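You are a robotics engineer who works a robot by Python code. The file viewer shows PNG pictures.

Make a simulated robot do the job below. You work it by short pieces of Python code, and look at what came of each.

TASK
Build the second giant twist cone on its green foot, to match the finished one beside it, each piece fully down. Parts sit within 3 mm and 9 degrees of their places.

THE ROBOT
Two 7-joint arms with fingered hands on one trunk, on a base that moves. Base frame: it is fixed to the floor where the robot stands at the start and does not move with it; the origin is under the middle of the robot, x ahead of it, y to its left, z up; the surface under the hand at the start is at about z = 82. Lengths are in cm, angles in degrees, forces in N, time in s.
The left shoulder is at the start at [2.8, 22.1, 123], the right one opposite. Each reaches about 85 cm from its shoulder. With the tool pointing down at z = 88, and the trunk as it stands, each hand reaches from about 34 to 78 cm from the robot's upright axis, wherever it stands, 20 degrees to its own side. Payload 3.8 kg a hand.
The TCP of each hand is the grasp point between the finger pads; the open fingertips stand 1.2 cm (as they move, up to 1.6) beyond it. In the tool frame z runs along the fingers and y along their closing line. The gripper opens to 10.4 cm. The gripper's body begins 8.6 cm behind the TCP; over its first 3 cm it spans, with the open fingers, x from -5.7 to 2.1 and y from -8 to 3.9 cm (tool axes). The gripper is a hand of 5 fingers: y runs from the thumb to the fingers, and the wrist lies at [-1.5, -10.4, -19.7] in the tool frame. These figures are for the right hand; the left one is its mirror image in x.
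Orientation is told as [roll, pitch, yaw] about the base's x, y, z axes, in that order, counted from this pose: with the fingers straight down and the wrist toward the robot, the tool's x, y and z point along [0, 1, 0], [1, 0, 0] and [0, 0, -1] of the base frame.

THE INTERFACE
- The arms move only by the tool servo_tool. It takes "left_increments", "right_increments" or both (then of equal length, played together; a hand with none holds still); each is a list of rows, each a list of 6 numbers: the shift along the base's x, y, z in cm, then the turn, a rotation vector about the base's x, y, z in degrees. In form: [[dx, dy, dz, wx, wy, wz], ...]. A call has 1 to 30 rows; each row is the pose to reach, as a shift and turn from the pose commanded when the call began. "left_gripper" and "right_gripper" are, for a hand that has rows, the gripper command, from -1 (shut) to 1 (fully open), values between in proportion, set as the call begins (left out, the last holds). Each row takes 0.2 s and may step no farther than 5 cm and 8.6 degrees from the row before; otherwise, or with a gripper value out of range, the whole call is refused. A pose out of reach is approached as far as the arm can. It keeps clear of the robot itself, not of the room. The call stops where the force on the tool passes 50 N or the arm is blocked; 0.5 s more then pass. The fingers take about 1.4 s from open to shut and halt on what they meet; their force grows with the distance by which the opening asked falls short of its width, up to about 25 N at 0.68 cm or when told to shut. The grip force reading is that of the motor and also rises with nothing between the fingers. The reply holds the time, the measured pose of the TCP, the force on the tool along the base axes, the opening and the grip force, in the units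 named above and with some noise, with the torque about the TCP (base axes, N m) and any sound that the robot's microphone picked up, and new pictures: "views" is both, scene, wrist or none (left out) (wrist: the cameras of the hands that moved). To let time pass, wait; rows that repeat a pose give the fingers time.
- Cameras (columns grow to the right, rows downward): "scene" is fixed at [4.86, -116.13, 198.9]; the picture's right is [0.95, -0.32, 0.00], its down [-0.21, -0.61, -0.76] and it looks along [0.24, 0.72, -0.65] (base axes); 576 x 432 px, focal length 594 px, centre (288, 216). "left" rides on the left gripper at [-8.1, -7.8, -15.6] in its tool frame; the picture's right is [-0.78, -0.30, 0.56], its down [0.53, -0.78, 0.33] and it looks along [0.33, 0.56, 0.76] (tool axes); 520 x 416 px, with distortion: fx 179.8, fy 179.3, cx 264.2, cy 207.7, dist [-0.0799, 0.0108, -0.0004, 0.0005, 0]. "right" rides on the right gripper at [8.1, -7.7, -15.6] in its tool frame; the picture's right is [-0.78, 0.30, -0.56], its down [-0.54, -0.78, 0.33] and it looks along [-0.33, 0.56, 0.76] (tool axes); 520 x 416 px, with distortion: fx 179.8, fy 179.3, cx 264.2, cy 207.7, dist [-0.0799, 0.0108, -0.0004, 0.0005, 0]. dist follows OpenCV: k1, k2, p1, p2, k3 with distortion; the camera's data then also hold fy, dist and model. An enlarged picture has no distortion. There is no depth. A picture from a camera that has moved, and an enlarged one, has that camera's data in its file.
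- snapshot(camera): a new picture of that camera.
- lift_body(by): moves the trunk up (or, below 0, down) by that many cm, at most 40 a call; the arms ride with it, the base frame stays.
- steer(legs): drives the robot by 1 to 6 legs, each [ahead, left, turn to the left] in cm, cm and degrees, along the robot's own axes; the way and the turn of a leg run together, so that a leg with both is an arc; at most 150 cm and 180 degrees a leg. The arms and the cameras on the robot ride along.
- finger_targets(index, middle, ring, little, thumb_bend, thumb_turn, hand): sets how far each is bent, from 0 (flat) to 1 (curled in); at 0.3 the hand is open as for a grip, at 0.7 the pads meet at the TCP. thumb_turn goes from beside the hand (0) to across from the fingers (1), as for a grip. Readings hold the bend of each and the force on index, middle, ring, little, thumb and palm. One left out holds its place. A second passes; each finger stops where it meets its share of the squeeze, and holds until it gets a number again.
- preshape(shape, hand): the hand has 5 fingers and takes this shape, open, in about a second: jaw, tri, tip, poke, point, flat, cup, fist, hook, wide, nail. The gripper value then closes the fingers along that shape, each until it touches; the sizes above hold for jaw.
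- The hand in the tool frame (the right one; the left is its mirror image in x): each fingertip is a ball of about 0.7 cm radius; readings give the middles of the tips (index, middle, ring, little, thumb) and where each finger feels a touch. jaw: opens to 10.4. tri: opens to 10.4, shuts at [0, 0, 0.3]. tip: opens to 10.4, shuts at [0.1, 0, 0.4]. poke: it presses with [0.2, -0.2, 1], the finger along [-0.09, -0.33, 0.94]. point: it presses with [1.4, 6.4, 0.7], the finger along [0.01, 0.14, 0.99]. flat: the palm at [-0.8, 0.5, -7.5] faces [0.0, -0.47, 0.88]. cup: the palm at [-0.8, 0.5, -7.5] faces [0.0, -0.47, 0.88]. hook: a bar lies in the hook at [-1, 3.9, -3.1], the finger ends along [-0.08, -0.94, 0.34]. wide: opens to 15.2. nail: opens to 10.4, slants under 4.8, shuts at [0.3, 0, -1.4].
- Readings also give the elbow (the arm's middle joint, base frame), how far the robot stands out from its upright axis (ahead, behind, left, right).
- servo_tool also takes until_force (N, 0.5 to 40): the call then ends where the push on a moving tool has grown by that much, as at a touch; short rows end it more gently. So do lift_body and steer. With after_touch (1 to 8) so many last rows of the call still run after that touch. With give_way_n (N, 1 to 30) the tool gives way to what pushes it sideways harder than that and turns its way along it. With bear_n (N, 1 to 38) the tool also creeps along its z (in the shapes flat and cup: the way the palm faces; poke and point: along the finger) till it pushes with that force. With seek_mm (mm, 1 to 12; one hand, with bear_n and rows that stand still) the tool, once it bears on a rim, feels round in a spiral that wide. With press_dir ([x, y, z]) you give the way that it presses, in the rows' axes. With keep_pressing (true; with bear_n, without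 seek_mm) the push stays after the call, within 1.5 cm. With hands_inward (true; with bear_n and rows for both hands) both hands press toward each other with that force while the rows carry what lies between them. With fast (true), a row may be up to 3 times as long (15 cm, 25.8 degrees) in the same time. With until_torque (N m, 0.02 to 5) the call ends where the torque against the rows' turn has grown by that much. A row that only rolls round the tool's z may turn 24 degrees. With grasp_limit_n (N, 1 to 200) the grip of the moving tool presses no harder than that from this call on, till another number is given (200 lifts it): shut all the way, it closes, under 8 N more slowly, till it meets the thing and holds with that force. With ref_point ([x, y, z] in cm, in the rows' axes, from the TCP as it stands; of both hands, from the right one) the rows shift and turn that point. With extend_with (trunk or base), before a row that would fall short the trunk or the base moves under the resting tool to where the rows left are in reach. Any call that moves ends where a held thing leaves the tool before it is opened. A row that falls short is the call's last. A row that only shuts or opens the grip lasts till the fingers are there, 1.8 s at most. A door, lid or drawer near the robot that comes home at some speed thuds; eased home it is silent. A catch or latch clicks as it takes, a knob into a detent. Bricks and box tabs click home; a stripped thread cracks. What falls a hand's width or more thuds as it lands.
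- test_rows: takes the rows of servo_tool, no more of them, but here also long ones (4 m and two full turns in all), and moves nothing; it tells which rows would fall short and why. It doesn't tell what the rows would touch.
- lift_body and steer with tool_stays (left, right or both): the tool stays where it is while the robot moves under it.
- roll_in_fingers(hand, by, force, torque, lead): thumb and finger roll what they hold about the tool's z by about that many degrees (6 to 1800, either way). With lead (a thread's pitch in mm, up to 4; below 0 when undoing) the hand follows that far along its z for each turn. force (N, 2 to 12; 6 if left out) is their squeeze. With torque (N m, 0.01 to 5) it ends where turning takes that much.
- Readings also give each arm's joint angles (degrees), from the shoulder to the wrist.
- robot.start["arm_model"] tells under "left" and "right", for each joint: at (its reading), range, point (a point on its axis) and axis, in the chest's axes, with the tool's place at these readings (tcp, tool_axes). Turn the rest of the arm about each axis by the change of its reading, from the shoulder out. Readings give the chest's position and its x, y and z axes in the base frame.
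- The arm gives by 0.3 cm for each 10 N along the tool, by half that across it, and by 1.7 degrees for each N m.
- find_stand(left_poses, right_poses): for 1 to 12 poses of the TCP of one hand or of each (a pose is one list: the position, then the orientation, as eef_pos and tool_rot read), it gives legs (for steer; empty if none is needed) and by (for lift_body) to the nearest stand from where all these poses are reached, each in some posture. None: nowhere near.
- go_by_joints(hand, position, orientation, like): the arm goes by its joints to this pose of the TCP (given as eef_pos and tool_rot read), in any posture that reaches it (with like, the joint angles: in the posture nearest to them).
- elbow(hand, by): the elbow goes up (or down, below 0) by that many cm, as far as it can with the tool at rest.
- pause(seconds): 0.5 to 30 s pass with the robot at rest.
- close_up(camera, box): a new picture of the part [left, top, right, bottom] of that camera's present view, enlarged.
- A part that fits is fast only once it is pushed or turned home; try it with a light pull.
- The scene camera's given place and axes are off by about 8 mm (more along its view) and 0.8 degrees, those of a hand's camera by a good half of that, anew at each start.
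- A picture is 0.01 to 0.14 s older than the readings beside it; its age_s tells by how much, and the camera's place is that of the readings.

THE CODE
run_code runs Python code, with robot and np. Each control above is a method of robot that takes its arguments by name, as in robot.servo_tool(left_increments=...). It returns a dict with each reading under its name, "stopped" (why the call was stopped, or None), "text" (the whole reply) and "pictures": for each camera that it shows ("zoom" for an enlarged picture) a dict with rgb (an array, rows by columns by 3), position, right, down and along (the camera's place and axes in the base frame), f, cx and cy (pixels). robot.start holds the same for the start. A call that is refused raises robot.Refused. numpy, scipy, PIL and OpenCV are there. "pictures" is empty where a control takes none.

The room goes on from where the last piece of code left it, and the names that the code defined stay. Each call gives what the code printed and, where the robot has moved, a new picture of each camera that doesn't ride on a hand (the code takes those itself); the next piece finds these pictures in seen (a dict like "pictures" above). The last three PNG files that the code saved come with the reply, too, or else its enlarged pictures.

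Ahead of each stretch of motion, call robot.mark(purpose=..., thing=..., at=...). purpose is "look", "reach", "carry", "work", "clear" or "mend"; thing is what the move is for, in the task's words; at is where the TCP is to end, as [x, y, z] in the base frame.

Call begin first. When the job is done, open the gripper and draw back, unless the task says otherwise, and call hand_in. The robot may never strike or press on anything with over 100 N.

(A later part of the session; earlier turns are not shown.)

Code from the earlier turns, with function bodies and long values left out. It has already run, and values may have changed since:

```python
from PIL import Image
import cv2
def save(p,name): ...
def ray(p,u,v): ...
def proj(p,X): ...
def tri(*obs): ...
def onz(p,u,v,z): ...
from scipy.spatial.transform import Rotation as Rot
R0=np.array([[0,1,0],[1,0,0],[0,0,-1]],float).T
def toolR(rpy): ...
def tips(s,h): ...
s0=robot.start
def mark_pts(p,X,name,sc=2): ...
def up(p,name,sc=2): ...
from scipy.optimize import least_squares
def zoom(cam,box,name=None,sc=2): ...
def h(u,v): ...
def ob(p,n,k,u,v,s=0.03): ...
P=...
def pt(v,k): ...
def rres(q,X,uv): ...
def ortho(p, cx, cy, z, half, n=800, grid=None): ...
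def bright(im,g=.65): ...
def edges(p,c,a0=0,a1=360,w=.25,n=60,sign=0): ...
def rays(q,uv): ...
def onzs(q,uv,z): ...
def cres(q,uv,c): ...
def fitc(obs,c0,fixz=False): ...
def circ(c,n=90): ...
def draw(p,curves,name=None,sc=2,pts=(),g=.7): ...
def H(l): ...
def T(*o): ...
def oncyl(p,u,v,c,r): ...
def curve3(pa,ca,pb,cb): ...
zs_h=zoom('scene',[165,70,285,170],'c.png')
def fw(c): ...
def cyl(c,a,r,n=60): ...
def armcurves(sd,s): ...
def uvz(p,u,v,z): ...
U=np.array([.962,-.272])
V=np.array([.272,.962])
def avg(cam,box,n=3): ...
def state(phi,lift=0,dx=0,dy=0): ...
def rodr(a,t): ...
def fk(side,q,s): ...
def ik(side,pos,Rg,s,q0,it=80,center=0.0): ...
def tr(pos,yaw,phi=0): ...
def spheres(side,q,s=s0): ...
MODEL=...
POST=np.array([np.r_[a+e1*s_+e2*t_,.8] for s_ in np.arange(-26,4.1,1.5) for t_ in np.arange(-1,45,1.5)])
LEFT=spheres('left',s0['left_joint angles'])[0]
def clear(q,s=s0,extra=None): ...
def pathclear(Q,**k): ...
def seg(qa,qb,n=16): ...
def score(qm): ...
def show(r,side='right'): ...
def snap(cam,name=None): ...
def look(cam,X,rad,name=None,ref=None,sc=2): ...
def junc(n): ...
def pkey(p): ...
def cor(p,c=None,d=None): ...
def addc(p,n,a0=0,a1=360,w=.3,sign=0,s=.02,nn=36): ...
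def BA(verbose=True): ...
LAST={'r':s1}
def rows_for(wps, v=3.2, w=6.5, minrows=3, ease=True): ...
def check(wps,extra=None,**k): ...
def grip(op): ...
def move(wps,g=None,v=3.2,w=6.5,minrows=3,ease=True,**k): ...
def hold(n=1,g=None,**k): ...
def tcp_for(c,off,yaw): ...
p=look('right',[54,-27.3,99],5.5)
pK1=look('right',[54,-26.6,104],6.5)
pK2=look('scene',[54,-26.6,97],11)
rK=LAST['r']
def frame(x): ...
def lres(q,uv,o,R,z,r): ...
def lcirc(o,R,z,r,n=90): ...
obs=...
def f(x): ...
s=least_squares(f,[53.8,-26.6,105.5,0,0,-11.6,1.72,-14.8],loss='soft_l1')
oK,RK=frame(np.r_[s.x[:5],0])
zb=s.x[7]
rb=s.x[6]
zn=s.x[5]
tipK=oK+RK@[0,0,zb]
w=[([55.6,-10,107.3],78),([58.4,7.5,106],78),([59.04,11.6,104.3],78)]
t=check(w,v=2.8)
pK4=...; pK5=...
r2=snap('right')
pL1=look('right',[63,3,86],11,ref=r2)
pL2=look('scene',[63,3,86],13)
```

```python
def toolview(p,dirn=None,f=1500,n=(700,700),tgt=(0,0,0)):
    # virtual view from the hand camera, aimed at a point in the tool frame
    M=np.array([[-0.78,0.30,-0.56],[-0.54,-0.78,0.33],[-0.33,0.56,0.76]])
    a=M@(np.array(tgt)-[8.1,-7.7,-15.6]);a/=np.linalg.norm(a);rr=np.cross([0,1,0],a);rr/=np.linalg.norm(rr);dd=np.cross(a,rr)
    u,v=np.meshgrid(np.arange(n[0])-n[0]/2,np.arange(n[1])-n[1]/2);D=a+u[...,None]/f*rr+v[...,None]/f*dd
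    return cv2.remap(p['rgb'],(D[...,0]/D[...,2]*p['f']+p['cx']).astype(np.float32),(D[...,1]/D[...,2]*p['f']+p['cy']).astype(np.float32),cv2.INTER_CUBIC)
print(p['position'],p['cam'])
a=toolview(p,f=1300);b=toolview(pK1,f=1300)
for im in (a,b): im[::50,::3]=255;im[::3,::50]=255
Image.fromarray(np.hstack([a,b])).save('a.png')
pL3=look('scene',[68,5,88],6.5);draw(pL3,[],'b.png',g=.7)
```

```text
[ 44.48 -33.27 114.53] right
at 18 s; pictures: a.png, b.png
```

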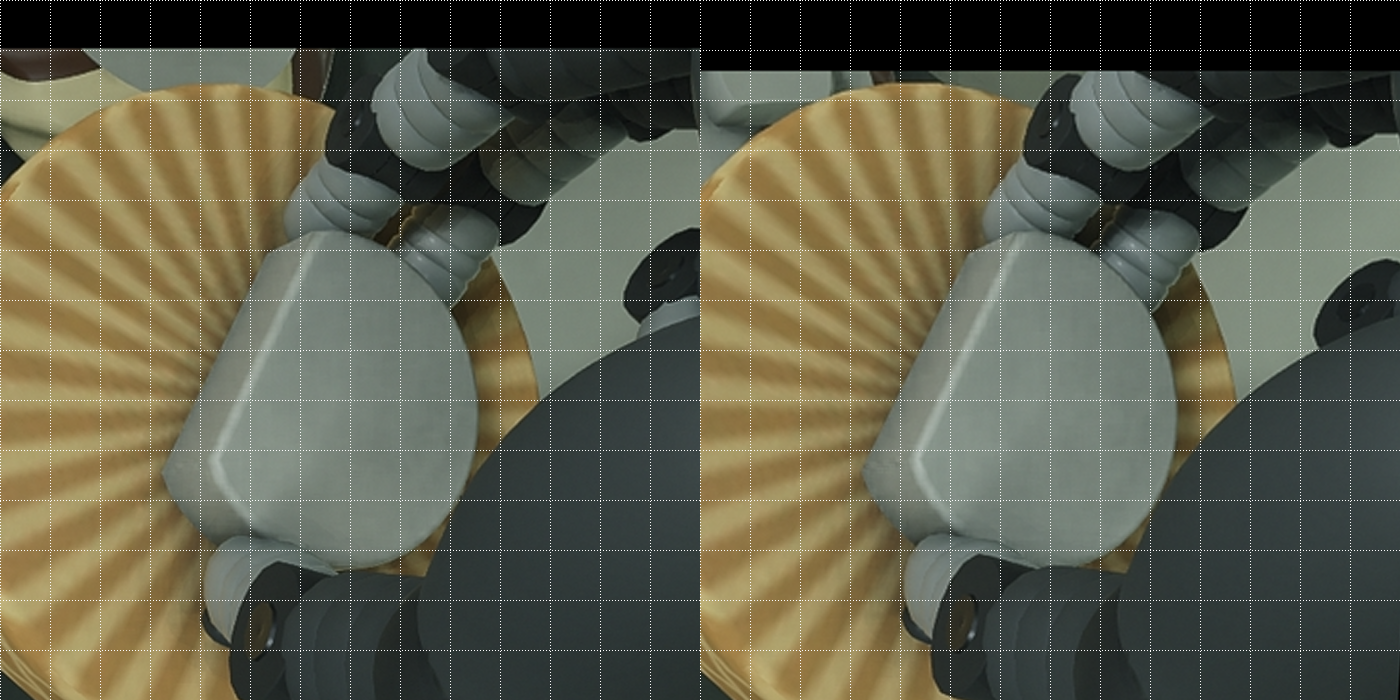

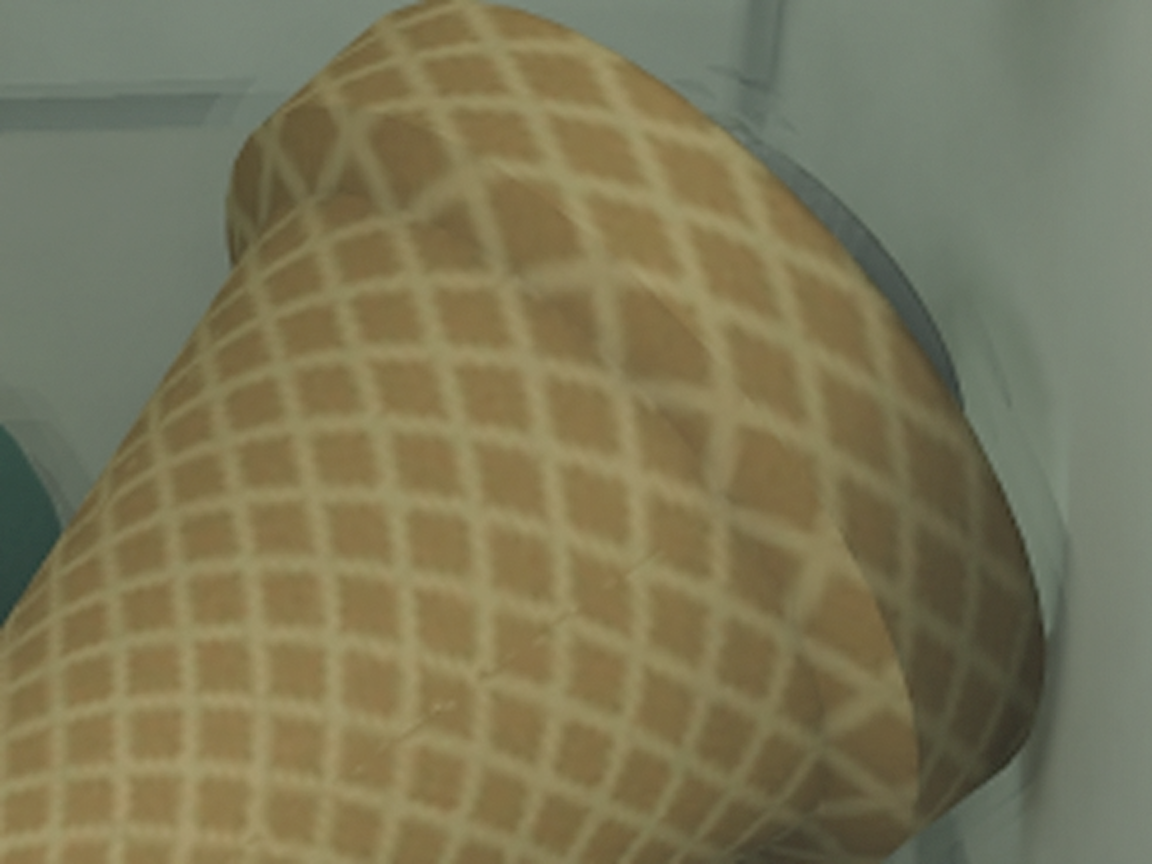

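```python
PROF=np.array([(1.48,2.36),(0,2.4),(0,4.9),(-.25,5.14),(-2.25,4.88),(-2.6,4.35),(-11.1,1.78),(-14.8,1.78),(-15.1,1.55)])
def axframe(o,az,el):
    a=np.array([np.cos(np.radians(az))*np.cos(np.radians(el)),np.sin(np.radians(az))*np.cos(np.radians(el)),np.sin(np.radians(el))])
    e=np.cross([0,0,1],a);e/=np.linalg.norm(e);return np.array(o),np.stack([e,np.cross(a,e),a],1)
def silres(q,uv,o,R,prof):
    # smallest signed distance of each ray to the body of revolution
    d=rays(q,uv)@R;c=(q['position']-o)@R;t0=-(d@c)
    t=t0[:,None]+np.linspace(-16,16,641)[None];X=c+d[:,None]*t[...,None];rr=np.hypot(X[...,0],X[...,1]);z=X[...,2]
    poly=np.vstack([[prof[0,0],-1],prof,[prof[-1,0],-1]]);best=np.full(z.shape,1e9);ins=np.zeros(z.shape,bool)
    for (z0,r0),(z1,r1) in zip(poly[:-1],poly[1:]):
        L=(z1-z0)**2+(r1-r0)**2;s=np.clip(((z-z0)*(z1-z0)+(rr-r0)*(r1-r0))/L,0,1)
        best=np.minimum(best,np.hypot(z-z0-s*(z1-z0),rr-r0-s*(r1-r0)))
        if z0!=z1: ins^=((z0>z)!=(z1>z))&(rr<r0+(z-z0)*(r1-r0)/(z1-z0))
    return np.where(ins,-best,best).min(1)
sil=[(pL2,H([(277,600),(300,655),(345,692),(390,698),(450,648),(510,601),(600,560),(750,500),(850,460),(910,462),(985,405),(1002,350),(975,260),(820,80),(710,31),(650,62),(600,120),(570,215),(500,320),(430,435),(350,508),(290,563)])),
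     (pL1,H([(304,380),(305,450),(330,474),(400,458),(470,443),(600,452),(740,462),(795,488),(850,477),(885,400),(720,178),(600,238),(480,302),(400,322),(320,338)]))]
def f(x):
    o,R=axframe(x[:3],x[3],x[4]);return np.concatenate([silres(cor(p),uv,o,R,PROF) for p,uv in sil])
s=least_squares(f,[68.5,5.5,87,25,13],loss='soft_l1',f_scale=.05,diff_step=1e-4);print(s.x.round(2),s.fun.round(2))
oL,RL=axframe(s.x[:3],s.x[3],s.x[4]);aL=RL[:,2]
print('top',oL,'tip',oL-15.1*aL)
def conecurves(o,R,n=50): return [lcirc(o,R,z,r,n) for z,r in PROF[[0,3,4,6,7]]]
W=np.vstack(conecurves(oL,RL));print('max u',(W[:,:2]@U).max(),'min z',W[:,2].min())
draw(pL1,conecurves(oL,RL),'a.png');draw(pL2,conecurves(oL,RL),'b.png')
```

```text
[70.04  5.68 87.52 21.38 14.49] [ 0.02  0.13  0.03 -0.03 -0.04  0.01 -0.    0.    0.01  0.13 -0.03 -0.01 -0.07 -0.12 -0.01  0.09  0.11 -0.05  0.02 -0.03  0.09  0.   -0.13 -0.06 -0.    0.
 -0.02 -0.06 -0.09  0.12 -0.    0.02 -0.13 -0.07 -0.16 -0.05 -0.07]
top [70.0391889   5.6770011  87.51863897] tip [56.42520276  0.34748565 83.74164991]
max u 68.90970877830837 min z 82.09415786424971
at 18 s; pictures: a.png, b.png
```

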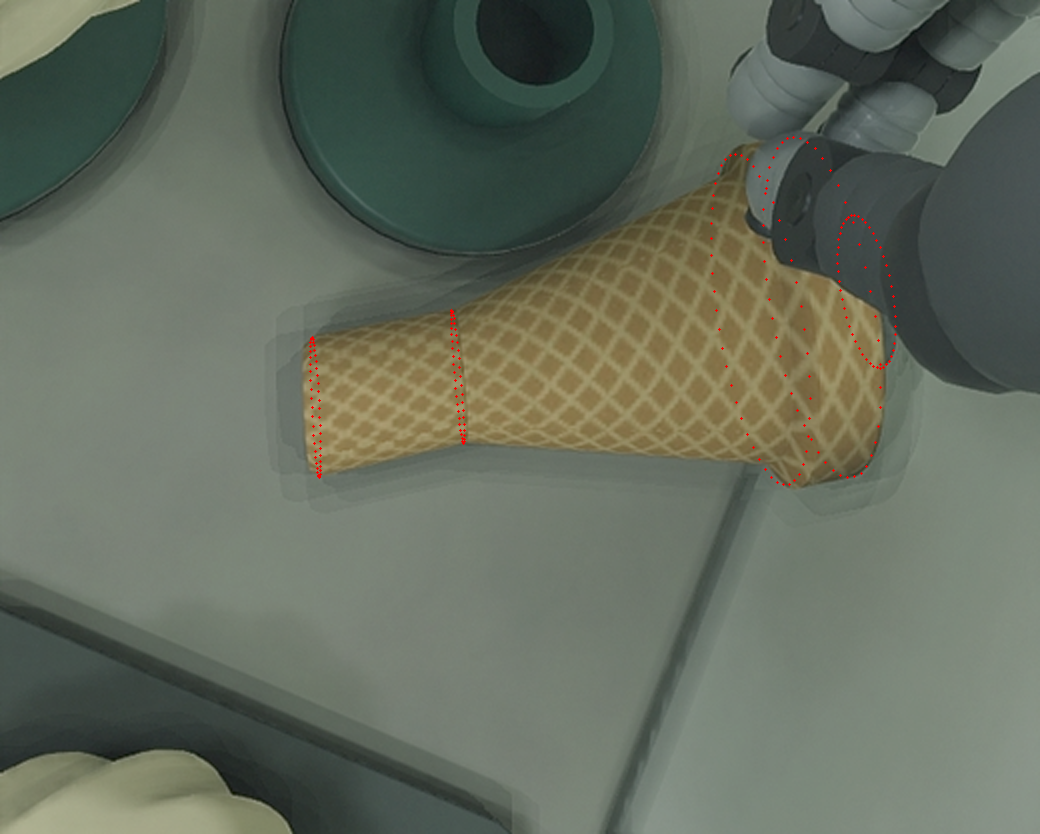

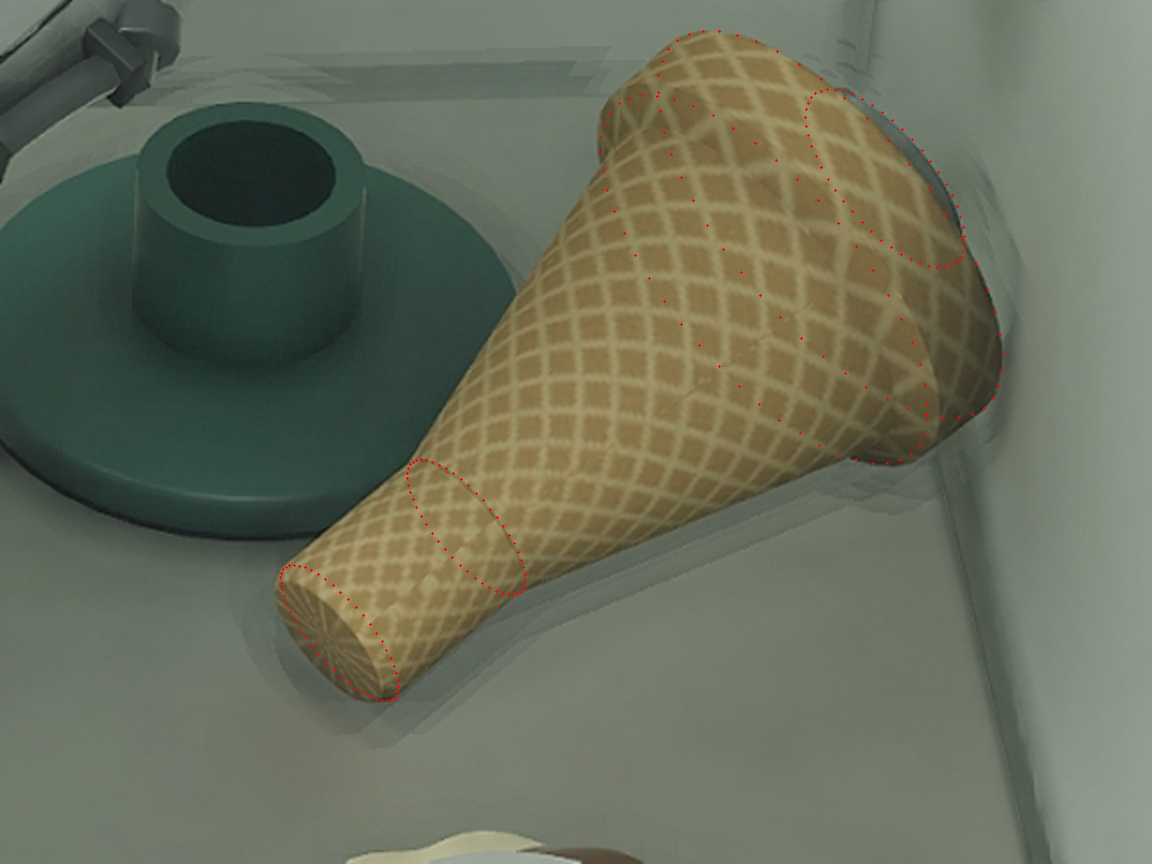

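```python
def handS(op,shape='jaw'):
    y=op/2+.7;k=5.0+(y-3.5)*.55
    S=[[.8,y,.4,.8],[-1,y,.45,.8],[0,-y,.3,.9],[1.1,k,-3.3,1.05],[-1.0,k,-3.4,1.05],[1,(y+k)/2+.2,-1.4,.9],[-1,(y+k)/2+.2,-1.4,.9],[.1,-y-.2,-2.2,1.15],[.2,-(y+4.2)/2,-4.8,1.4]];N=['tip']*3+['pip']*4+['thumb']*2
    if shape=='jaw': S+=[[-2.8,y,0,.8],[-4.3,y-.2,-1.7,.8],[-3,k,-3.6,1.05],[-4.7,k-.6,-4.8,1.05]]
    else: S+=[[-2.5,-.7,-5.5,.8],[-3.7,-.8,-6,.8],[-2.9,2.6,-3.4,1.05],[-4.4,2.2,-4.4,1.05]]
    N+=['ring']*4
    S+=[[1.1,2.9,-7.3,1.3],[-4.6,2.6,-7.8,1.3],[-1.7,.3,-10.3,3.0],[-3.3,0,-10,2.4],[-1.7,-3,-12,3.6],[.3,-3.6,-7.5,1.9],[-1.5,-6.2,-14.1,3.9],[-1.5,-8,-16.5,3.9],[8.6,-8.5,-16.7,2.1],[5,-8.5,-17,1.4]]
    N+=['mcp']*2+['palm']*3+['thumb']+['drum']*2+['cam','bracket']
    return np.array(S),N
HS,HN=handS(8)
CYL={'B':[(54.9,-13.16,5.8,86.3),(54.9,-13.16,1.8,88.3)],'A':[(34.53,-22.45,4.5,86.1),(34.53,-22.45,1.5,87.9)],'C':[(42.68,-7.97,3.2,86),(42.68,-7.97,1,88.6)],'cherry':[(43.6,-16.2,1.8,87.5)],'stand':[(53.9,-27.3,2.5,86.2)],'foot':[(58.84,11.56,6.2,83.2),(58.84,11.56,2.5,87.1)],'mfoot':[(43.5,8.05,6.2,83.2),(43.5,8.05,2.6,88)]}
def cyld(S,c):
    a=np.hypot(S[:,0]-c[0],S[:,1]-c[1])-c[2];b=S[:,2]-c[3]
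    return np.where((a>0)&(b>0),np.hypot(a,b),np.maximum(a,b))-S[:,3]
def clear(q,s=s0,extra=None):
    S,N=spheres('right',q,s);o={}
    def put(n,d): i=int(np.argmin(d));o[n]=(round(float(d[i]),1),N[i])
    put('front',68.8-S[:,:2]@U-S[:,3]);put('leftwall',36.3-S[:,:2]@V-S[:,3]);put('table',S[:,2]-S[:,3]-82.1)
    for n,O in [('model',MODEL),('poster',POST),('larm',LEFT)]+([('extra',extra)] if extra is not None else []):
        put(n,(np.linalg.norm(S[:,None,:3]-O[None,:,:3],axis=2)-S[:,None,3]-O[None,:,3]).min(1))
    for n,cs in CYL.items(): put(n,np.min([cyld(S,c) for c in cs],0))
    return o
def near(o,t=4): return {k:v for k,v in o.items() if v[0]<t}
def gripR(a,n,alpha,side):
    # a: cone axis, n: unit normal to it toward the hand; side=+1 index toward the top
    al=np.radians(alpha);z=-(np.cos(al)*a+np.sin(al)*n);x=side*(np.sin(al)*a-np.cos(al)*n);return np.stack([x,np.cross(z,x),z],1)
def pickpose(s_,alpha,roll,side,depth=.9):
    n=np.cos(np.radians(roll))*RL[:,1]+np.sin(np.radians(roll))*RL[:,0]   # roll>0: hand leans to the left
    R=gripR(aL,n,alpha,side);return oL-s_*aL+(depth-.4)*R[:,2],R
HO=np.array([58.84,11.56,98.35])
def placepose(s_,alpha,gam,side,dz=0,depth=.9):
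    n=-np.array([np.cos(np.radians(gam)),np.sin(np.radians(gam)),0]);R=gripR(np.array([0,0,1.]),n,alpha,side)
    return HO+[0,0,dz-s_]+(depth-.4)*R[:,2],R
qn=np.array(LAST['r']['right_joint angles'])
def ev(pose,s=s0,q0=None):
    q,e,m,pts=ik('right',pose[0],pose[1],s,qn if q0 is None else q0,it=60,center=.3);return q,e,m,clear(q,s)
HS,HN=handS(8.6,'tri')
for side,rolls in ((-1,(0,15,25)),(1,(-20,-35))):
  for alpha in (70,80,90):
    for roll in rolls:
        q,e,m,c=ev(pickpose(7,alpha,roll,side));print('pick',side,alpha,roll,'err %.1f m %.0f'%(e,m),q.round(0),near(c,3))
```

```text
pick -1 70 0 err 8.3 m 2 [  77.  -12.  -68.    4.   98.  -80. -101.] {'table': (2.3, 'tip'), 'foot': (1.2, 'tip')}
pick -1 70 15 err 7.1 m 0 [ 78. -17. -74.   2.  91. -76. -92.] {'table': (0.7, 'tip'), 'foot': (-0.4, 'tip')}
pick -1 70 25 err 6.8 m 0 [ 78. -19. -79.   2.  86. -74. -84.] {'table': (-0.0, 'tip'), 'foot': (-0.4, 'tip')}
pick -1 80 0 err 5.0 m 8 [  75.   -9.  -67.   10.  100.  -71. -105.] {'table': (2.2, 'tip'), 'foot': (-0.0, 'pip')}
pick -1 80 15 err 4.6 m 4 [ 77. -15. -74.   6.  91. -70. -96.] {'table': (0.4, 'tip'), 'foot': (-0.7, 'tip')}
pick -1 80 25 err 4.3 m 1 [ 78. -19. -79.   3.  85. -68. -89.] {'table': (-0.4, 'tip'), 'foot': (-1.3, 'tip')}
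pick -1 90 0 err 3.2 m 19 [  71.   -3.  -64.   21.   97.  -67. -106.] {'table': (1.7, 'tip'), 'foot': (-0.2, 'pip')}
pick -1 90 15 err 1.9 m 14 [ 75.  -9. -72.  17.  87. -63. -96.] {'table': (0.3, 'tip'), 'foot': (-0.8, 'tip')}
pick -1 90 25 err 1.5 m 0 [ 77. -20. -76.   2.  83. -61. -95.] {'table': (-0.4, 'tip'), 'foot': (-1.5, 'tip')}
pick 1 70 -20 err 4.4 m 1 [ 78. -22. -84.   6.  58. -78.  94.] {'table': (0.9, 'tip'), 'foot': (2.7, 'tip')}
pick 1 70 -35 err 4.4 m 12 [ 77. -11. -83.  17.  70. -77.  87.] {'front': (2.8, 'cam'), 'table': (-0.4, 'tip')}
pick 1 80 -20 err 2.1 m 0 [ 77. -23. -79.   2.  52. -71.  98.] {'table': (0.3, 'tip'), 'foot': (2.5, 'tip')}
pick 1 80 -35 err 1.8 m 5 [ 77. -16. -80.   7.  70. -69.  88.] {'front': (1.7, 'cam'), 'table': (-0.8, 'tip'), 'foot': (1.7, 'tip')}
pick 1 90 -20 err 0.0 m 13 [ 73. -10. -77.  30.  44. -73. 115.] {'front': (2.7, 'pip'), 'table': (0.1, 'tip'), 'foot': (1.4, 'tip')}
pick 1 90 -35 err 0.0 m 20 [ 73.  -3. -77.  32.  62. -66. 105.] {'front': (1.8, 'cam'), 'table': (-0.9, 'tip'), 'foot': (1.8, 'tip')}
at 18 s; pictures: none, as the robot has not moved
```

```python
for side,gams in ((-1,(10,25,40,55,70)),(1,(80,95,110,125))):
  for alpha in (70,80,90):
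    for gam in gams:
        q,e,m,c=ev(placepose(7,alpha,gam,side));print('place',side,alpha,gam,'err %.1f m %.0f'%(e,m),q.round(0),near(c,3))
```

```text
place -1 70 10 err 0.0 m 41 [ 50.  18. -72.  81.  10. -15. -37.] {'model': (-2.9, 'palm')}
place -1 70 25 err 0.0 m 38 [  45.   15.  -59.   74.   92.  -23. -130.] {'model': (-0.9, 'palm'), 'C': (1.4, 'cam')}
place -1 70 40 err 0.0 m 19 [  42.    5.  -38.   61.   94.  -51. -153.] {'model': (0.5, 'palm'), 'B': (1.2, 'cam')}
place -1 70 55 err 0.0 m 2 [  53.   -3.  -31.   36.   97.  -72. -170.] {'model': (2.4, 'palm'), 'B': (0.4, 'cam')}
place -1 70 70 err 3.7 m 0 [  68.   -9.  -36.    9.  104.  -85. -172.] {'model': (1.4, 'mcp'), 'B': (0.9, 'cam'), 'foot': (2.3, 'tip')}
place -1 80 10 err 0.0 m 37 [ 40.  14. -63.  79. -11.  -7. -34.] {'table': (1.5, 'cam'), 'model': (-3.5, 'palm'), 'C': (2.8, 'cam'), 'mfoot': (0.9, 'cam')}
place -1 80 25 err 0.0 m 44 [ 66.  21. -96.  73.  49.  15. -66.] {'table': (1.5, 'cam'), 'model': (-1.3, 'palm'), 'C': (0.6, 'cam')}
place -1 80 40 err 0.0 m 2 [  36.   -1.  -27.   59.   95.  -55. -170.] {'table': (1.5, 'cam'), 'model': (0.2, 'palm'), 'B': (0.1, 'cam')}
place -1 80 55 err 3.9 m 0 [  51.   -6.  -19.   32.   95.  -75. -172.] {'table': (1.9, 'cam'), 'model': (2.4, 'palm'), 'B': (-2.3, 'cam'), 'foot': (2.6, 'tip')}
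place -1 80 70 err 9.5 m 1 [  60.   -6.  -33.   20.  107.  -86. -171.] {'model': (0.5, 'pip'), 'B': (-0.6, 'cam'), 'foot': (2.1, 'tip')}
place -1 90 10 err 0.0 m 30 [ 29.   7. -48.  74. -30.   5. -37.] {'table': (-1.5, 'cam'), 'model': (-3.0, 'palm'), 'mfoot': (-0.6, 'cam')}
place -1 90 25 err 0.0 m 42 [ 55.  19. -84.  68.  32.  22. -66.] {'table': (-1.5, 'cam'), 'model': (-1.0, 'palm'), 'C': (1.0, 'j6')}
place -1 90 40 err 5.1 m 0 [  33.   -8.  -13.   54.   93.  -62. -172.] {'table': (-1.1, 'cam'), 'model': (0.3, 'palm'), 'B': (1.6, 'j6'), 'C': (2.1, 'cam'), 'foot': (2.2, 'tip')}
place -1 90 55 err 9.3 m 0 [  52.   -9.  -11.   23.   96.  -79. -172.] {'table': (-0.2, 'cam'), 'model': (2.3, 'palm'), 'B': (-0.7, 'cam'), 'foot': (0.8, 'tip')}
place -1 90 70 err 10.7 m 0 [  65.  -10.  -27.    2.  110.  -91. -172.] {'table': (2.1, 'cam'), 'model': (-0.8, 'pip'), 'B': (-2.1, 'cam'), 'foot': (1.0, 'tip')}
place 1 70 80 err 0.0 m 32 [ 33.   9. -45.  75.  33. -17.  71.] {'model': (2.0, 'drum'), 'foot': (2.2, 'ring')}
place 1 70 95 err 0.0 m 34 [ 43.  11. -51.  64.  95. -22.  15.] {'foot': (2.2, 'ring')}
place 1 70 110 err 0.0 m 24 [ 49.   1. -38.  42. 104. -47. -10.] {'foot': (2.2, 'ring')}
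place 1 70 125 err 2.5 m 0 [ 68. -11. -36.   2. 111. -67. -32.] {'foot': (1.2, 'ring')}
place 1 80 80 err 0.0 m 40 [ 44.  17. -67.  70. 103.   7.  26.] {'model': (2.7, 'cam'), 'C': (0.7, 'j6'), 'foot': (1.5, 'ring')}
place 1 80 95 err 0.0 m 26 [ 36.   3. -34.  57. 104. -31.  -5.] {'B': (1.9, 'j6'), 'foot': (1.5, 'ring')}
place 1 80 110 err 0.0 m 18 [ 51.  -5. -26.  27. 108. -55. -21.] {'B': (0.1, 'j6'), 'foot': (1.5, 'ring')}
place 1 80 125 err 3.8 m 0 [ 65. -11. -34.   2. 117. -70. -31.] {'model': (2.3, 'tip'), 'B': (1.6, 'j6'), 'foot': (0.6, 'ring')}
place 1 90 80 err 0.0 m 18 [ 24.  -5. -24.  62. 112. -20. -20.] {'table': (2.8, 'j6'), 'C': (-1.2, 'fore'), 'foot': (0.9, 'ring')}
place 1 90 95 err 0.0 m 18 [ 35.  -5. -22.  47. 112. -40. -19.] {'table': (2.8, 'j6'), 'B': (-0.9, 'j6'), 'C': (0.6, 'fore'), 'cherry': (2.4, 'fore'), 'foot': (0.9, 'ring')}
place 1 90 110 err 1.0 m 0 [ 60. -11.  -9.   2. 108. -63. -34.] {'B': (-0.9, 'j6'), 'foot': (0.2, 'ring')}
place 1 90 125 err 5.0 m 0 [ 63. -10. -31.   2. 122. -73. -29.] {'model': (1.0, 'tip'), 'B': (-0.7, 'j6'), 'foot': (0.5, 'ring')}
at 18 s; pictures: none, as the robot has not moved
```

```python
def rpy(R): return Rot.from_matrix(R@R0.T).as_euler('xyz',degrees=True)
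HS,HN=handS(8.0,'jaw')
for s_,alpha,roll in [(6.5,90,-20),(6.5,88,-20),(7,88,-20),(7,86,-22),(6,90,-22)]:
    pose=pickpose(s_,alpha,roll,1,.8);q,e,m,c=ev(pose);print('pick',s_,alpha,roll,pose[0].round(1),rpy(pose[1]).round(0),'err %.1f m %.0f'%(e,m),q.round(0),near(c,4))
    w=[([57.5,-3,107],[0,0,30]),([58,-2,104],[8,-8,-40]),(pose[0]+[-3.5,-1.5,9],rpy(pose[1])),(pose[0],rpy(pose[1]))]
    rows,Y,Rs=rows_for(w,v=4,w=7.9,ease=False);rows=rows[::-1][::2][::-1]
    print('   ',robot.test_rows(right_increments=rows)['text'].split('\n')[0])
    for gam in (86,92):
        q,e,m,c=ev(placepose(s_,alpha,gam,1,dz=1.3,depth=.8));print('    place',gam,'err %.1f m %.0f'%(e,m),q.round(0),near(c,4),fk('right',q,s0)[0][3].round(0))
```

```text
pick 6.5 90 -20 [64.2  3.5 85.5] [ 15.  19. -63.] err 0.0 m 11 [ 74. -12. -78.  25.  46. -71. 113.] {'front': (2.4, 'pip'), 'table': (0.4, 'ring'), 'foot': (1.8, 'tip')}
    every row is in reach
    place 86 err 0.0 m 21 [ 28.  -2. -26.  62. 109. -25. -12.] {'B': (2.6, 'j6'), 'C': (0.4, 'j6'), 'foot': (2.0, 'ring')} [ 17. -20.  97.]
    place 92 err 0.0 m 21 [ 32.  -2. -25.  56. 110. -34. -12.] {'B': (1.0, 'j6'), 'C': (1.2, 'fore'), 'cherry': (3.4, 'fore'), 'foot': (2.0, 'ring')} [ 19. -20.  98.]
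pick 6.5 88 -20 [64.2  3.5 85.5] [ 13.  19. -63.] err 0.1 m 4 [ 77. -19. -87.  11.  58. -67. 107.] {'front': (2.4, 'pip'), 'table': (0.5, 'tip'), 'foot': (1.8, 'tip')}
    right hand would fall short: row 15 (row 15: the arm is stretched; short by 0.3 cm and 0.0 degrees; the last pose is in reach with the trunk moved by -15.0 cm; with extend_with the robot looks for a place from which the rows are in reach)
    place 86 err 0.0 m 23 [ 29.  -0. -29.  64. 107. -23.  -7.] {'B': (2.8, 'j6'), 'C': (0.6, 'j6'), 'foot': (2.1, 'ring')} [ 18. -21.  97.]
    place 92 err 0.0 m 22 [ 32.  -1. -27.  58. 108. -32.  -9.] {'B': (1.5, 'j6'), 'C': (1.8, 'fore'), 'cherry': (3.8, 'fore'), 'foot': (2.1, 'ring')} [ 19. -20.  98.]
pick 7 88 -20 [63.8  3.4 85.4] [ 13.  19. -63.] err 0.0 m 10 [ 74. -13. -79.  23.  47. -72. 111.] {'front': (2.7, 'pip'), 'table': (0.3, 'tip'), 'foot': (1.7, 'tip')}
    every row is in reach
    place 86 err 0.0 m 22 [ 28.  -1. -28.  63. 108. -24.  -9.] {'B': (2.6, 'j6'), 'C': (0.4, 'j6'), 'foot': (1.8, 'ring')} [ 17. -20.  97.]
    place 92 err 0.0 m 22 [ 32.  -1. -27.  57. 109. -32. -11.] {'B': (1.1, 'j6'), 'C': (1.4, 'fore'), 'cherry': (3.5, 'fore'), 'foot': (1.8, 'ring')} [ 19. -20.  98.]
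pick 7 86 -22 [63.7  3.4 85.4] [ 12.  21. -63.] err 0.1 m 5 [ 77. -18. -89.  11.  63. -68. 104.] {'front': (2.7, 'pip'), 'table': (0.2, 'tip'), 'foot': (1.7, 'tip')}
    right hand would fall short: row 15 (row 15: the arm is stretched; short by 0.4 cm and 0.0 degrees; the last pose is in reach with the trunk moved by -15.0 cm; with extend_with the robot looks for a place from which the rows are in reach)
    place 86 err 0.0 m 24 [ 29.   1. -31.  64. 105. -22.  -5.] {'B': (2.9, 'j6'), 'C': (0.8, 'j6'), 'foot': (1.8, 'ring')} [ 18. -21.  98.]
    place 92 err 0.0 m 23 [ 33.   0. -29.  59. 107. -31.  -8.] {'B': (1.6, 'j6'), 'C': (2.0, 'fore'), 'cherry': (3.8, 'fore'), 'foot': (1.8, 'ring')} [ 19. -21.  99.]
pick 6 90 -22 [64.7  3.7 85.7] [ 16.  21. -63.] err 0.0 m 8 [ 75. -15. -78.  18.  49. -68. 109.] {'front': (2.0, 'pip'), 'table': (0.4, 'ring'), 'foot': (2.0, 'tip')}
    every row is in reach
    place 86 err 0.0 m 22 [ 28.  -1. -27.  63. 109. -25. -10.] {'B': (2.8, 'j6'), 'C': (0.6, 'j6'), 'foot': (2.3, 'ring')} [ 17. -20.  97.]
    place 92 err 0.0 m 21 [ 32.  -2. -26.  58. 110. -33. -11.] {'B': (1.4, 'j6'), 'C': (1.6, 'fore'), 'cherry': (3.7, 'fore'), 'foot': (2.3, 'ring')} [ 19. -20.  98.]
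at 18 s; pictures: scene
```

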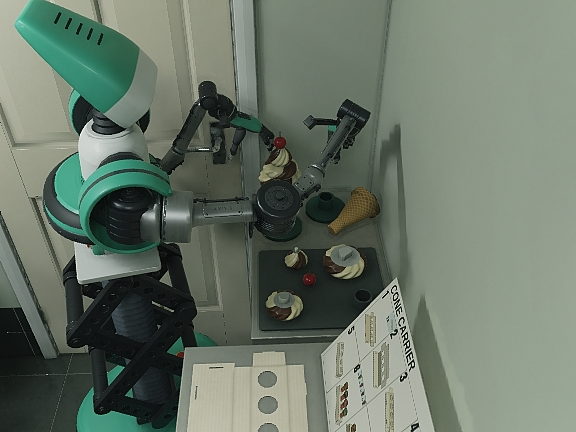

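```python
for phi in (10,13,16):
  s=state(phi)
  for s_,alpha,roll in [(7,80,-20),(7,76,-20)]:
    pose=pickpose(s_,alpha,roll,1,.8);q,e,m,c=ev(pose,s);print('phi',phi,'pick',s_,alpha,roll,rpy(pose[1]).round(0),'err %.1f m %.0f'%(e,m),q.round(0),near(c,4))
    for gam in (92,100):
        q,e,m,c=ev(placepose(s_,alpha,gam,1,dz=0,depth=.8),s);print('    place',gam,'err %.1f m %.0f'%(e,m),q.round(0),near(c,4),fk('right',q,s)[0][3].round(0))
  qL,e,m,pts=ik('left',LAST['r']['left_eef_pos'],toolR([0,0,0]),s,LAST['r']['left_joint angles']);SL=spheres('left',qL,s)[0];print('  left',qL.round(0),pts[3].round(1),'max v of arm',(SL[-11:,:2]@V+SL[-11:,3]).round(1))
zl_h=zoom('left',[130,310,270,416],'a.png')
print(uvz(zs_h,250,695,100),uvz(zs_h,500,690,100))
```

```text
phi 10 pick 7 80 -20 [  5.  19. -63.] err 0.0 m 26 [ 74.   3. -79.  37.  52. -82. 112.] {'front': (2.4, 'pip'), 'table': (0.4, 'tip'), 'foot': (1.6, 'tip')}
    place 92 err 0.0 m 38 [ 27.  15. -31.  73. 100. -22.   6.] {'B': (2.1, 'j6'), 'C': (2.7, 'fore'), 'cherry': (3.7, 'fore'), 'foot': (1.6, 'ring')} [ 21. -25.  98.]
    place 100 err 0.0 m 35 [ 30.  12. -25.  66. 102. -35.  -1.] {'B': (1.0, 'j6'), 'C': (3.9, 'fore'), 'cherry': (3.6, 'fore'), 'foot': (1.6, 'ring')} [ 23. -23.  98.]
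phi 10 pick 7 76 -20 [  1.  19. -63.] err 0.0 m 19 [ 76.  -4. -80.  23.  55. -81. 104.] {'front': (1.9, 'cam'), 'table': (0.5, 'tip'), 'foot': (1.6, 'tip')}
    place 92 err 0.0 m 45 [ 32.  22. -42.  76.  97. -15.  17.] {'B': (3.5, 'j6'), 'foot': (1.8, 'ring')} [ 23. -28.  99.]
    place 100 err 0.0 m 39 [ 32.  16. -31.  68. 101. -31.   4.] {'B': (2.0, 'j6'), 'foot': (1.8, 'ring')} [ 23. -25.  99.]
  left [  19.    7.  -15.  136.    7. -112.   11.] [ 9.  26.8 95.6] max v of arm [31.4 31.3 31.2 31.1 31.  30.9 30.8 30.6 30.5 36.1 31.3]
phi 13 pick 7 80 -20 [  5.  19. -63.] err 0.0 m 31 [ 73.  10. -79.  45.  52. -84. 116.] {'front': (2.4, 'pip'), 'table': (0.4, 'tip'), 'foot': (1.6, 'tip')}
    place 92 err 0.0 m 41 [ 24.  18. -29.  77. 100. -20.   8.] {'B': (2.1, 'j6'), 'A': (3.7, 'fore'), 'C': (2.8, 'fore'), 'cherry': (3.6, 'fore'), 'foot': (1.6, 'ring')} [ 22. -26.  97.]
    place 100 err 0.0 m 38 [ 27.  15. -23.  69. 102. -34.   0.] {'B': (1.0, 'j6'), 'cherry': (3.5, 'fore'), 'foot': (1.6, 'ring')} [ 23. -24.  98.]
phi 13 pick 7 76 -20 [  1.  19. -63.] err 0.0 m 29 [ 75.   6. -81.  36.  56. -84. 110.] {'front': (1.9, 'cam'), 'table': (0.5, 'tip'), 'foot': (1.6, 'tip')}
    place 92 err 0.0 m 49 [ 30.  26. -42.  79.  96. -13.  20.] {'B': (3.5, 'j6'), 'foot': (1.8, 'ring')} [ 24. -29. 100.]
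    place 100 err 0.0 m 42 [ 29.  19. -30.  72. 101. -30.   6.] {'B': (2.0, 'j6'), 'foot': (1.8, 'ring')} [ 24. -26.  99.]
  left [  21.    6.  -18.  134.    7. -111.   11.] [ 8.6 26.7 95.9] max v of arm [31.3 31.2 31.1 31.  30.9 30.8 30.7 30.6 30.5 35.9 31.2]
phi 16 pick 7 80 -20 [  5.  19. -63.] err 0.0 m 30 [ 73.  16. -79.  51.  53. -85. 119.] {'front': (2.4, 'pip'), 'table': (0.4, 'tip'), 'foot': (1.6, 'tip')}
    place 92 err 0.0 m 45 [ 22.  22. -27.  80. 100. -18.  10.] {'B': (2.1, 'j6'), 'A': (3.6, 'fore'), 'C': (2.9, 'fore'), 'cherry': (3.6, 'fore'), 'foot': (1.6, 'ring')} [ 22. -27.  97.]
    place 100 err 0.0 m 40 [ 24.  17. -21.  73. 102. -33.   1.] {'B': (1.0, 'j6'), 'A': (3.7, 'fore'), 'cherry': (3.4, 'fore'), 'foot': (1.6, 'ring')} [ 23. -24.  97.]
phi 16 pick 7 76 -20 [  1.  19. -63.] err 0.0 m 30 [ 75.  13. -82.  44.  57. -85. 114.] {'front': (1.9, 'cam'), 'table': (0.5, 'tip'), 'foot': (1.6, 'tip')}
    place 92 err 0.0 m 54 [ 29.  31. -41.  82.  96. -10.  23.] {'B': (3.6, 'j6'), 'foot': (1.8, 'ring')} [ 25. -30. 100.]
    place 100 err 0.0 m 46 [ 26.  23. -28.  75. 101. -28.   7.] {'B': (2.0, 'j6'), 'foot': (1.8, 'ring')} [ 24. -26.  99.]
  left [  23.    4.  -21.  131.    7. -111.   11.] [ 8.2 26.5 96.2] max v of arm [31.1 31.  31.  30.9 30.8 30.7 30.7 30.6 30.5 35.7 30.9]
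(array([ 21.58,  30.23, 100.  ]), np.float64(12.54), np.float64(34.95)) (array([ 29.77,  27.81, 100.  ]), np.float64(21.07), np.float64(34.85))
at 18 s; pictures: a.png
```

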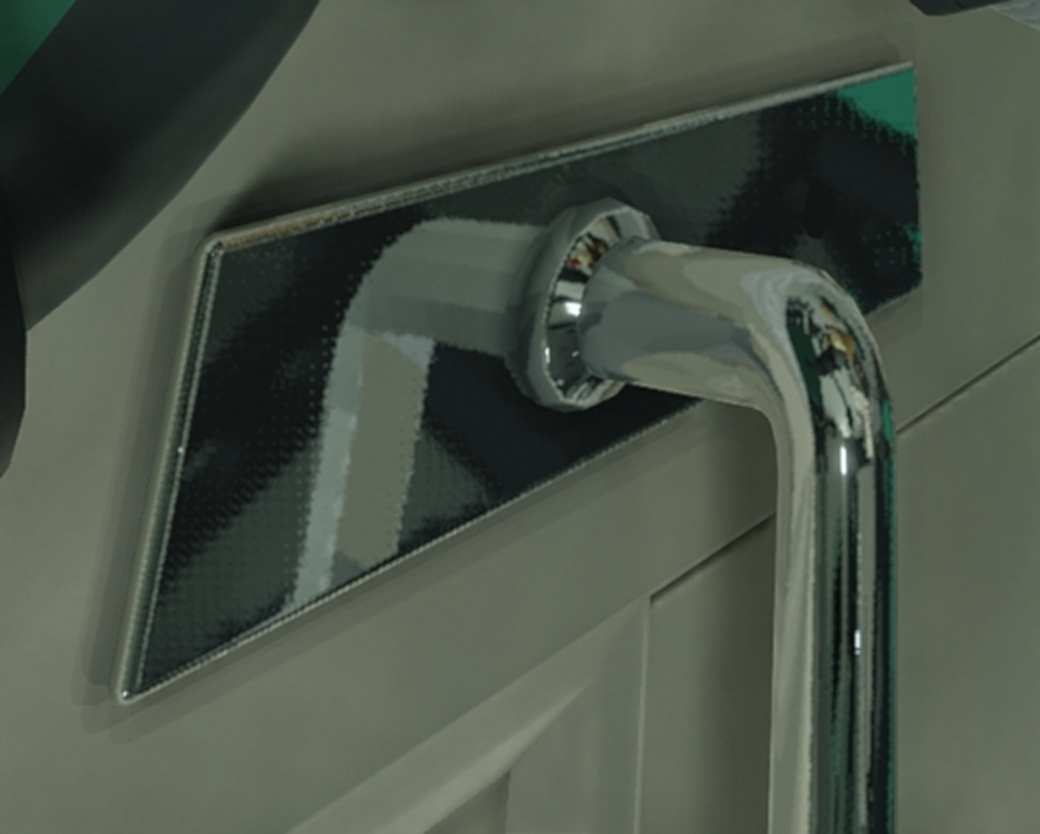

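```python
print('handle',T((zs_h,508,688),(zl_h,825,335)))
gp,gR=pickpose(6.6,90,-20,1,.8);ge=rpy(gR);print(gp,ge,gR[:,2])
HS,HN=handS(10.4,'jaw')
def coneS(o,R):
    S=[np.r_[o+R[:,2]*z,np.interp(-z,-PROF[3:,0],PROF[3:,1])*.97] for z in np.arange(-4.5,-14.5,-1)]
    S+=[np.r_[x,1.1] for x in lcirc(o,R,-1.2,4.0,16)];return np.array(S)
CS=coneS(oL,RL)
w=[([57,-2,107.5],[2,3,28]),([59,-2.5,102],[10,14,-35]),(gp-7*gR[:,2],ge)]
check(w,extra=CS,v=3.5,w=7.5)
rows,Y,Rs=rows_for(w,v=3.5,w=7.5);q=qn.copy()
for y,R in list(zip(Y,Rs))[::3]+[(Y[-1],Rs[-1])]:
    q,e,m,pts=ik('right',y[:3],R,s0,q);print(y.round(0),q.round(0),near(clear(q,extra=CS),6))
HS,HN=handS(8.2,'jaw')
for d in (5,3,1.5,0):
    q,e,m,pts=ik('right',gp-d*gR[:,2],gR,s0,q);print(d,round(e,2),q.round(0),near(clear(q,extra=CS),6))
```

```text
handle (array([ 29.65,  25.3 , 101.71]), [0.05, 0.05])
[64.12638271  3.50921145 85.50384098] [ 15.37220048  19.33846583 -63.41907465] [ 0.09419454  0.40416856 -0.9098215 ]
25 rows; every row is in reach 
  [ 78.   3. -80.  51.  50. -82. 119.] {'front': (2.0, 'pip'), 'leftwall': (10.0, 'ring'), 'table': (6.3, 'ring'), 'model': (6.5, 'tip'), 'poster': (19.9, 'elbow'), 'larm': (14.3, 'pip'), 'extra': (4.2, 'tip'), 'B': (4.9, 'ring'), 'A': (19.9, 'elbow'), 'C': (15.8, 'ring'), 'cherry': (17.6, 'ring'), 'stand': (18.6, 'ring'), 'foot': (6.5, 'tip'), 'mfoot': (14.5, 'tip')}
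[ 58.   3. 107.   0.   0.  75.] [ 85.  16. -68.  64.  92. -72. -31.] {}
[ 57.   1. 107.   1.   1.  61.] [ 85.  23. -70.  75.  86. -68. -13.] {}
[ 57.  -1. 107.   1.   2.  44.] [ 87.  28. -73.  83.  77. -68.  10.] {'front': (5.5, 'ring')}
[ 57.  -2. 107.   2.   3.  24.] [ 89.  29. -76.  88.  68. -72.  35.] {'front': (4.6, 'ring')}
[ 57.  -2. 107.   4.   6.   3.] [ 90.  26. -78.  86.  62. -80.  58.] {'front': (4.5, 'ring')}
[ 58.  -2. 104.   7.  11. -18.] [ 88.  22. -79.  81.  60. -86.  78.] {'front': (4.3, 'pip')}
[ 59.  -2. 102.  10.  14. -37.] [ 86.  19. -79.  77.  57. -89.  96.] {'front': (3.5, 'pip')}
[ 61.  -1.  97.  13.  17. -52.] [ 82.  12. -80.  66.  54. -87. 111.] {'front': (2.7, 'pip')}
[ 63.   1.  92.  15.  19. -63.] [ 78.   3. -80.  51.  51. -82. 120.] {'front': (2.0, 'pip'), 'extra': (4.2, 'tip'), 'B': (4.9, 'ring')}
[ 63.   1.  92.  15.  19. -63.] [ 78.   3. -80.  51.  51. -82. 120.] {'front': (2.0, 'pip'), 'extra': (4.2, 'tip'), 'B': (4.9, 'ring')}
5 0.0 [ 77.   0. -81.  46.  50. -79. 119.] {'front': (2.4, 'pip'), 'table': (4.9, 'ring'), 'extra': (2.0, 'tip'), 'B': (4.9, 'ring'), 'foot': (5.0, 'tip')}
3 0.0 [ 76.  -3. -82.  40.  50. -76. 118.] {'front': (2.4, 'pip'), 'table': (3.0, 'ring'), 'model': (5.4, 'j6'), 'extra': (1.0, 'tip'), 'B': (4.3, 'ring'), 'foot': (3.3, 'tip')}
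1.5 0.01 [ 75.  -7. -82.  34.  50. -74. 117.] {'front': (2.4, 'pip'), 'table': (1.7, 'ring'), 'model': (4.9, 'j6'), 'extra': (0.6, 'tip'), 'B': (4.0, 'ring'), 'foot': (2.3, 'tip')}
0 0.0 [ 75. -11. -82.  26.  50. -71. 115.] {'front': (2.5, 'pip'), 'table': (0.3, 'ring'), 'model': (4.5, 'j6'), 'extra': (0.6, 'tip'), 'B': (4.2, 'ring'), 'foot': (1.7, 'tip')}
at 18 s; pictures: scene
```

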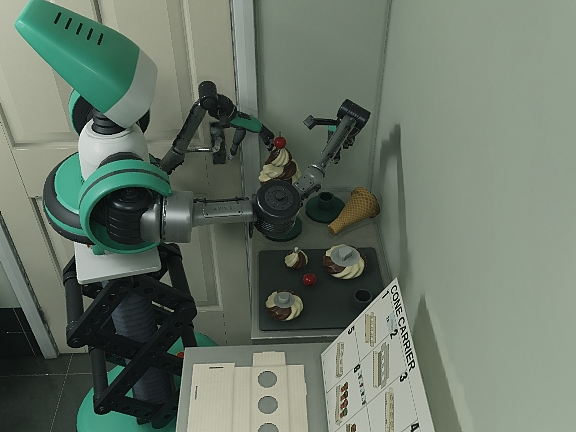

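```python
robot.mark(purpose='mend',thing='waffle cone',at=[float(x) for x in gp.round(1)])
r=robot.preshape(shape='jaw',hand='right');LAST['r']=r
w=[([56.5,-2,107.5],[2,3,28]),([58,-2.5,102],[10,14,-35]),(gp-6.5*gR[:,2]+[-.4,0,0],ge)]
r=move(w,g=grip(8.4),v=3.5,w=7.5)
r3=snap('right','a.png')
pL4=look('right',oL-5*aL,10,ref=r3);draw(pL4,conecurves(oL,RL),'b.png',g=.8)
pL5=look('scene',[62,2,90],14);draw(pL5,conecurves(oL,RL),'c.png')
```

```text
stopped: None t 25.2
   eef_pos [63.02, 1.25, 91.24]
   tool_rot [15.2, 19.5, -63.5]
   wrist_force [0.5, -0.4, 0.5]
   wrist_torque [0.01, -0.01, 0.01]
   opening 8.54
   gripper_force 0.0
   finger forces [0.0, 0.1, 0.0, 0.0, 0.0, 0.0]
   fingertips [[0.65, 4.84, 0.48], [-1.03, 4.97, 0.44], [-2.74, 5.07, -0.01], [-4.24, 5.05, -1.63], [-0.03, -5.01, 0.25]]
   joint angles [76.9, 2.4, -79.0, 50.2, 49.0, -82.1, 119.6]
   elbow [31.08, -20.34, 115.07]
   chest [-1.09, -0.12, 123.16] []
   cmd [63.11  0.88 91.42]
at 25 s; pictures: scene, a.png, b.png, c.png
```

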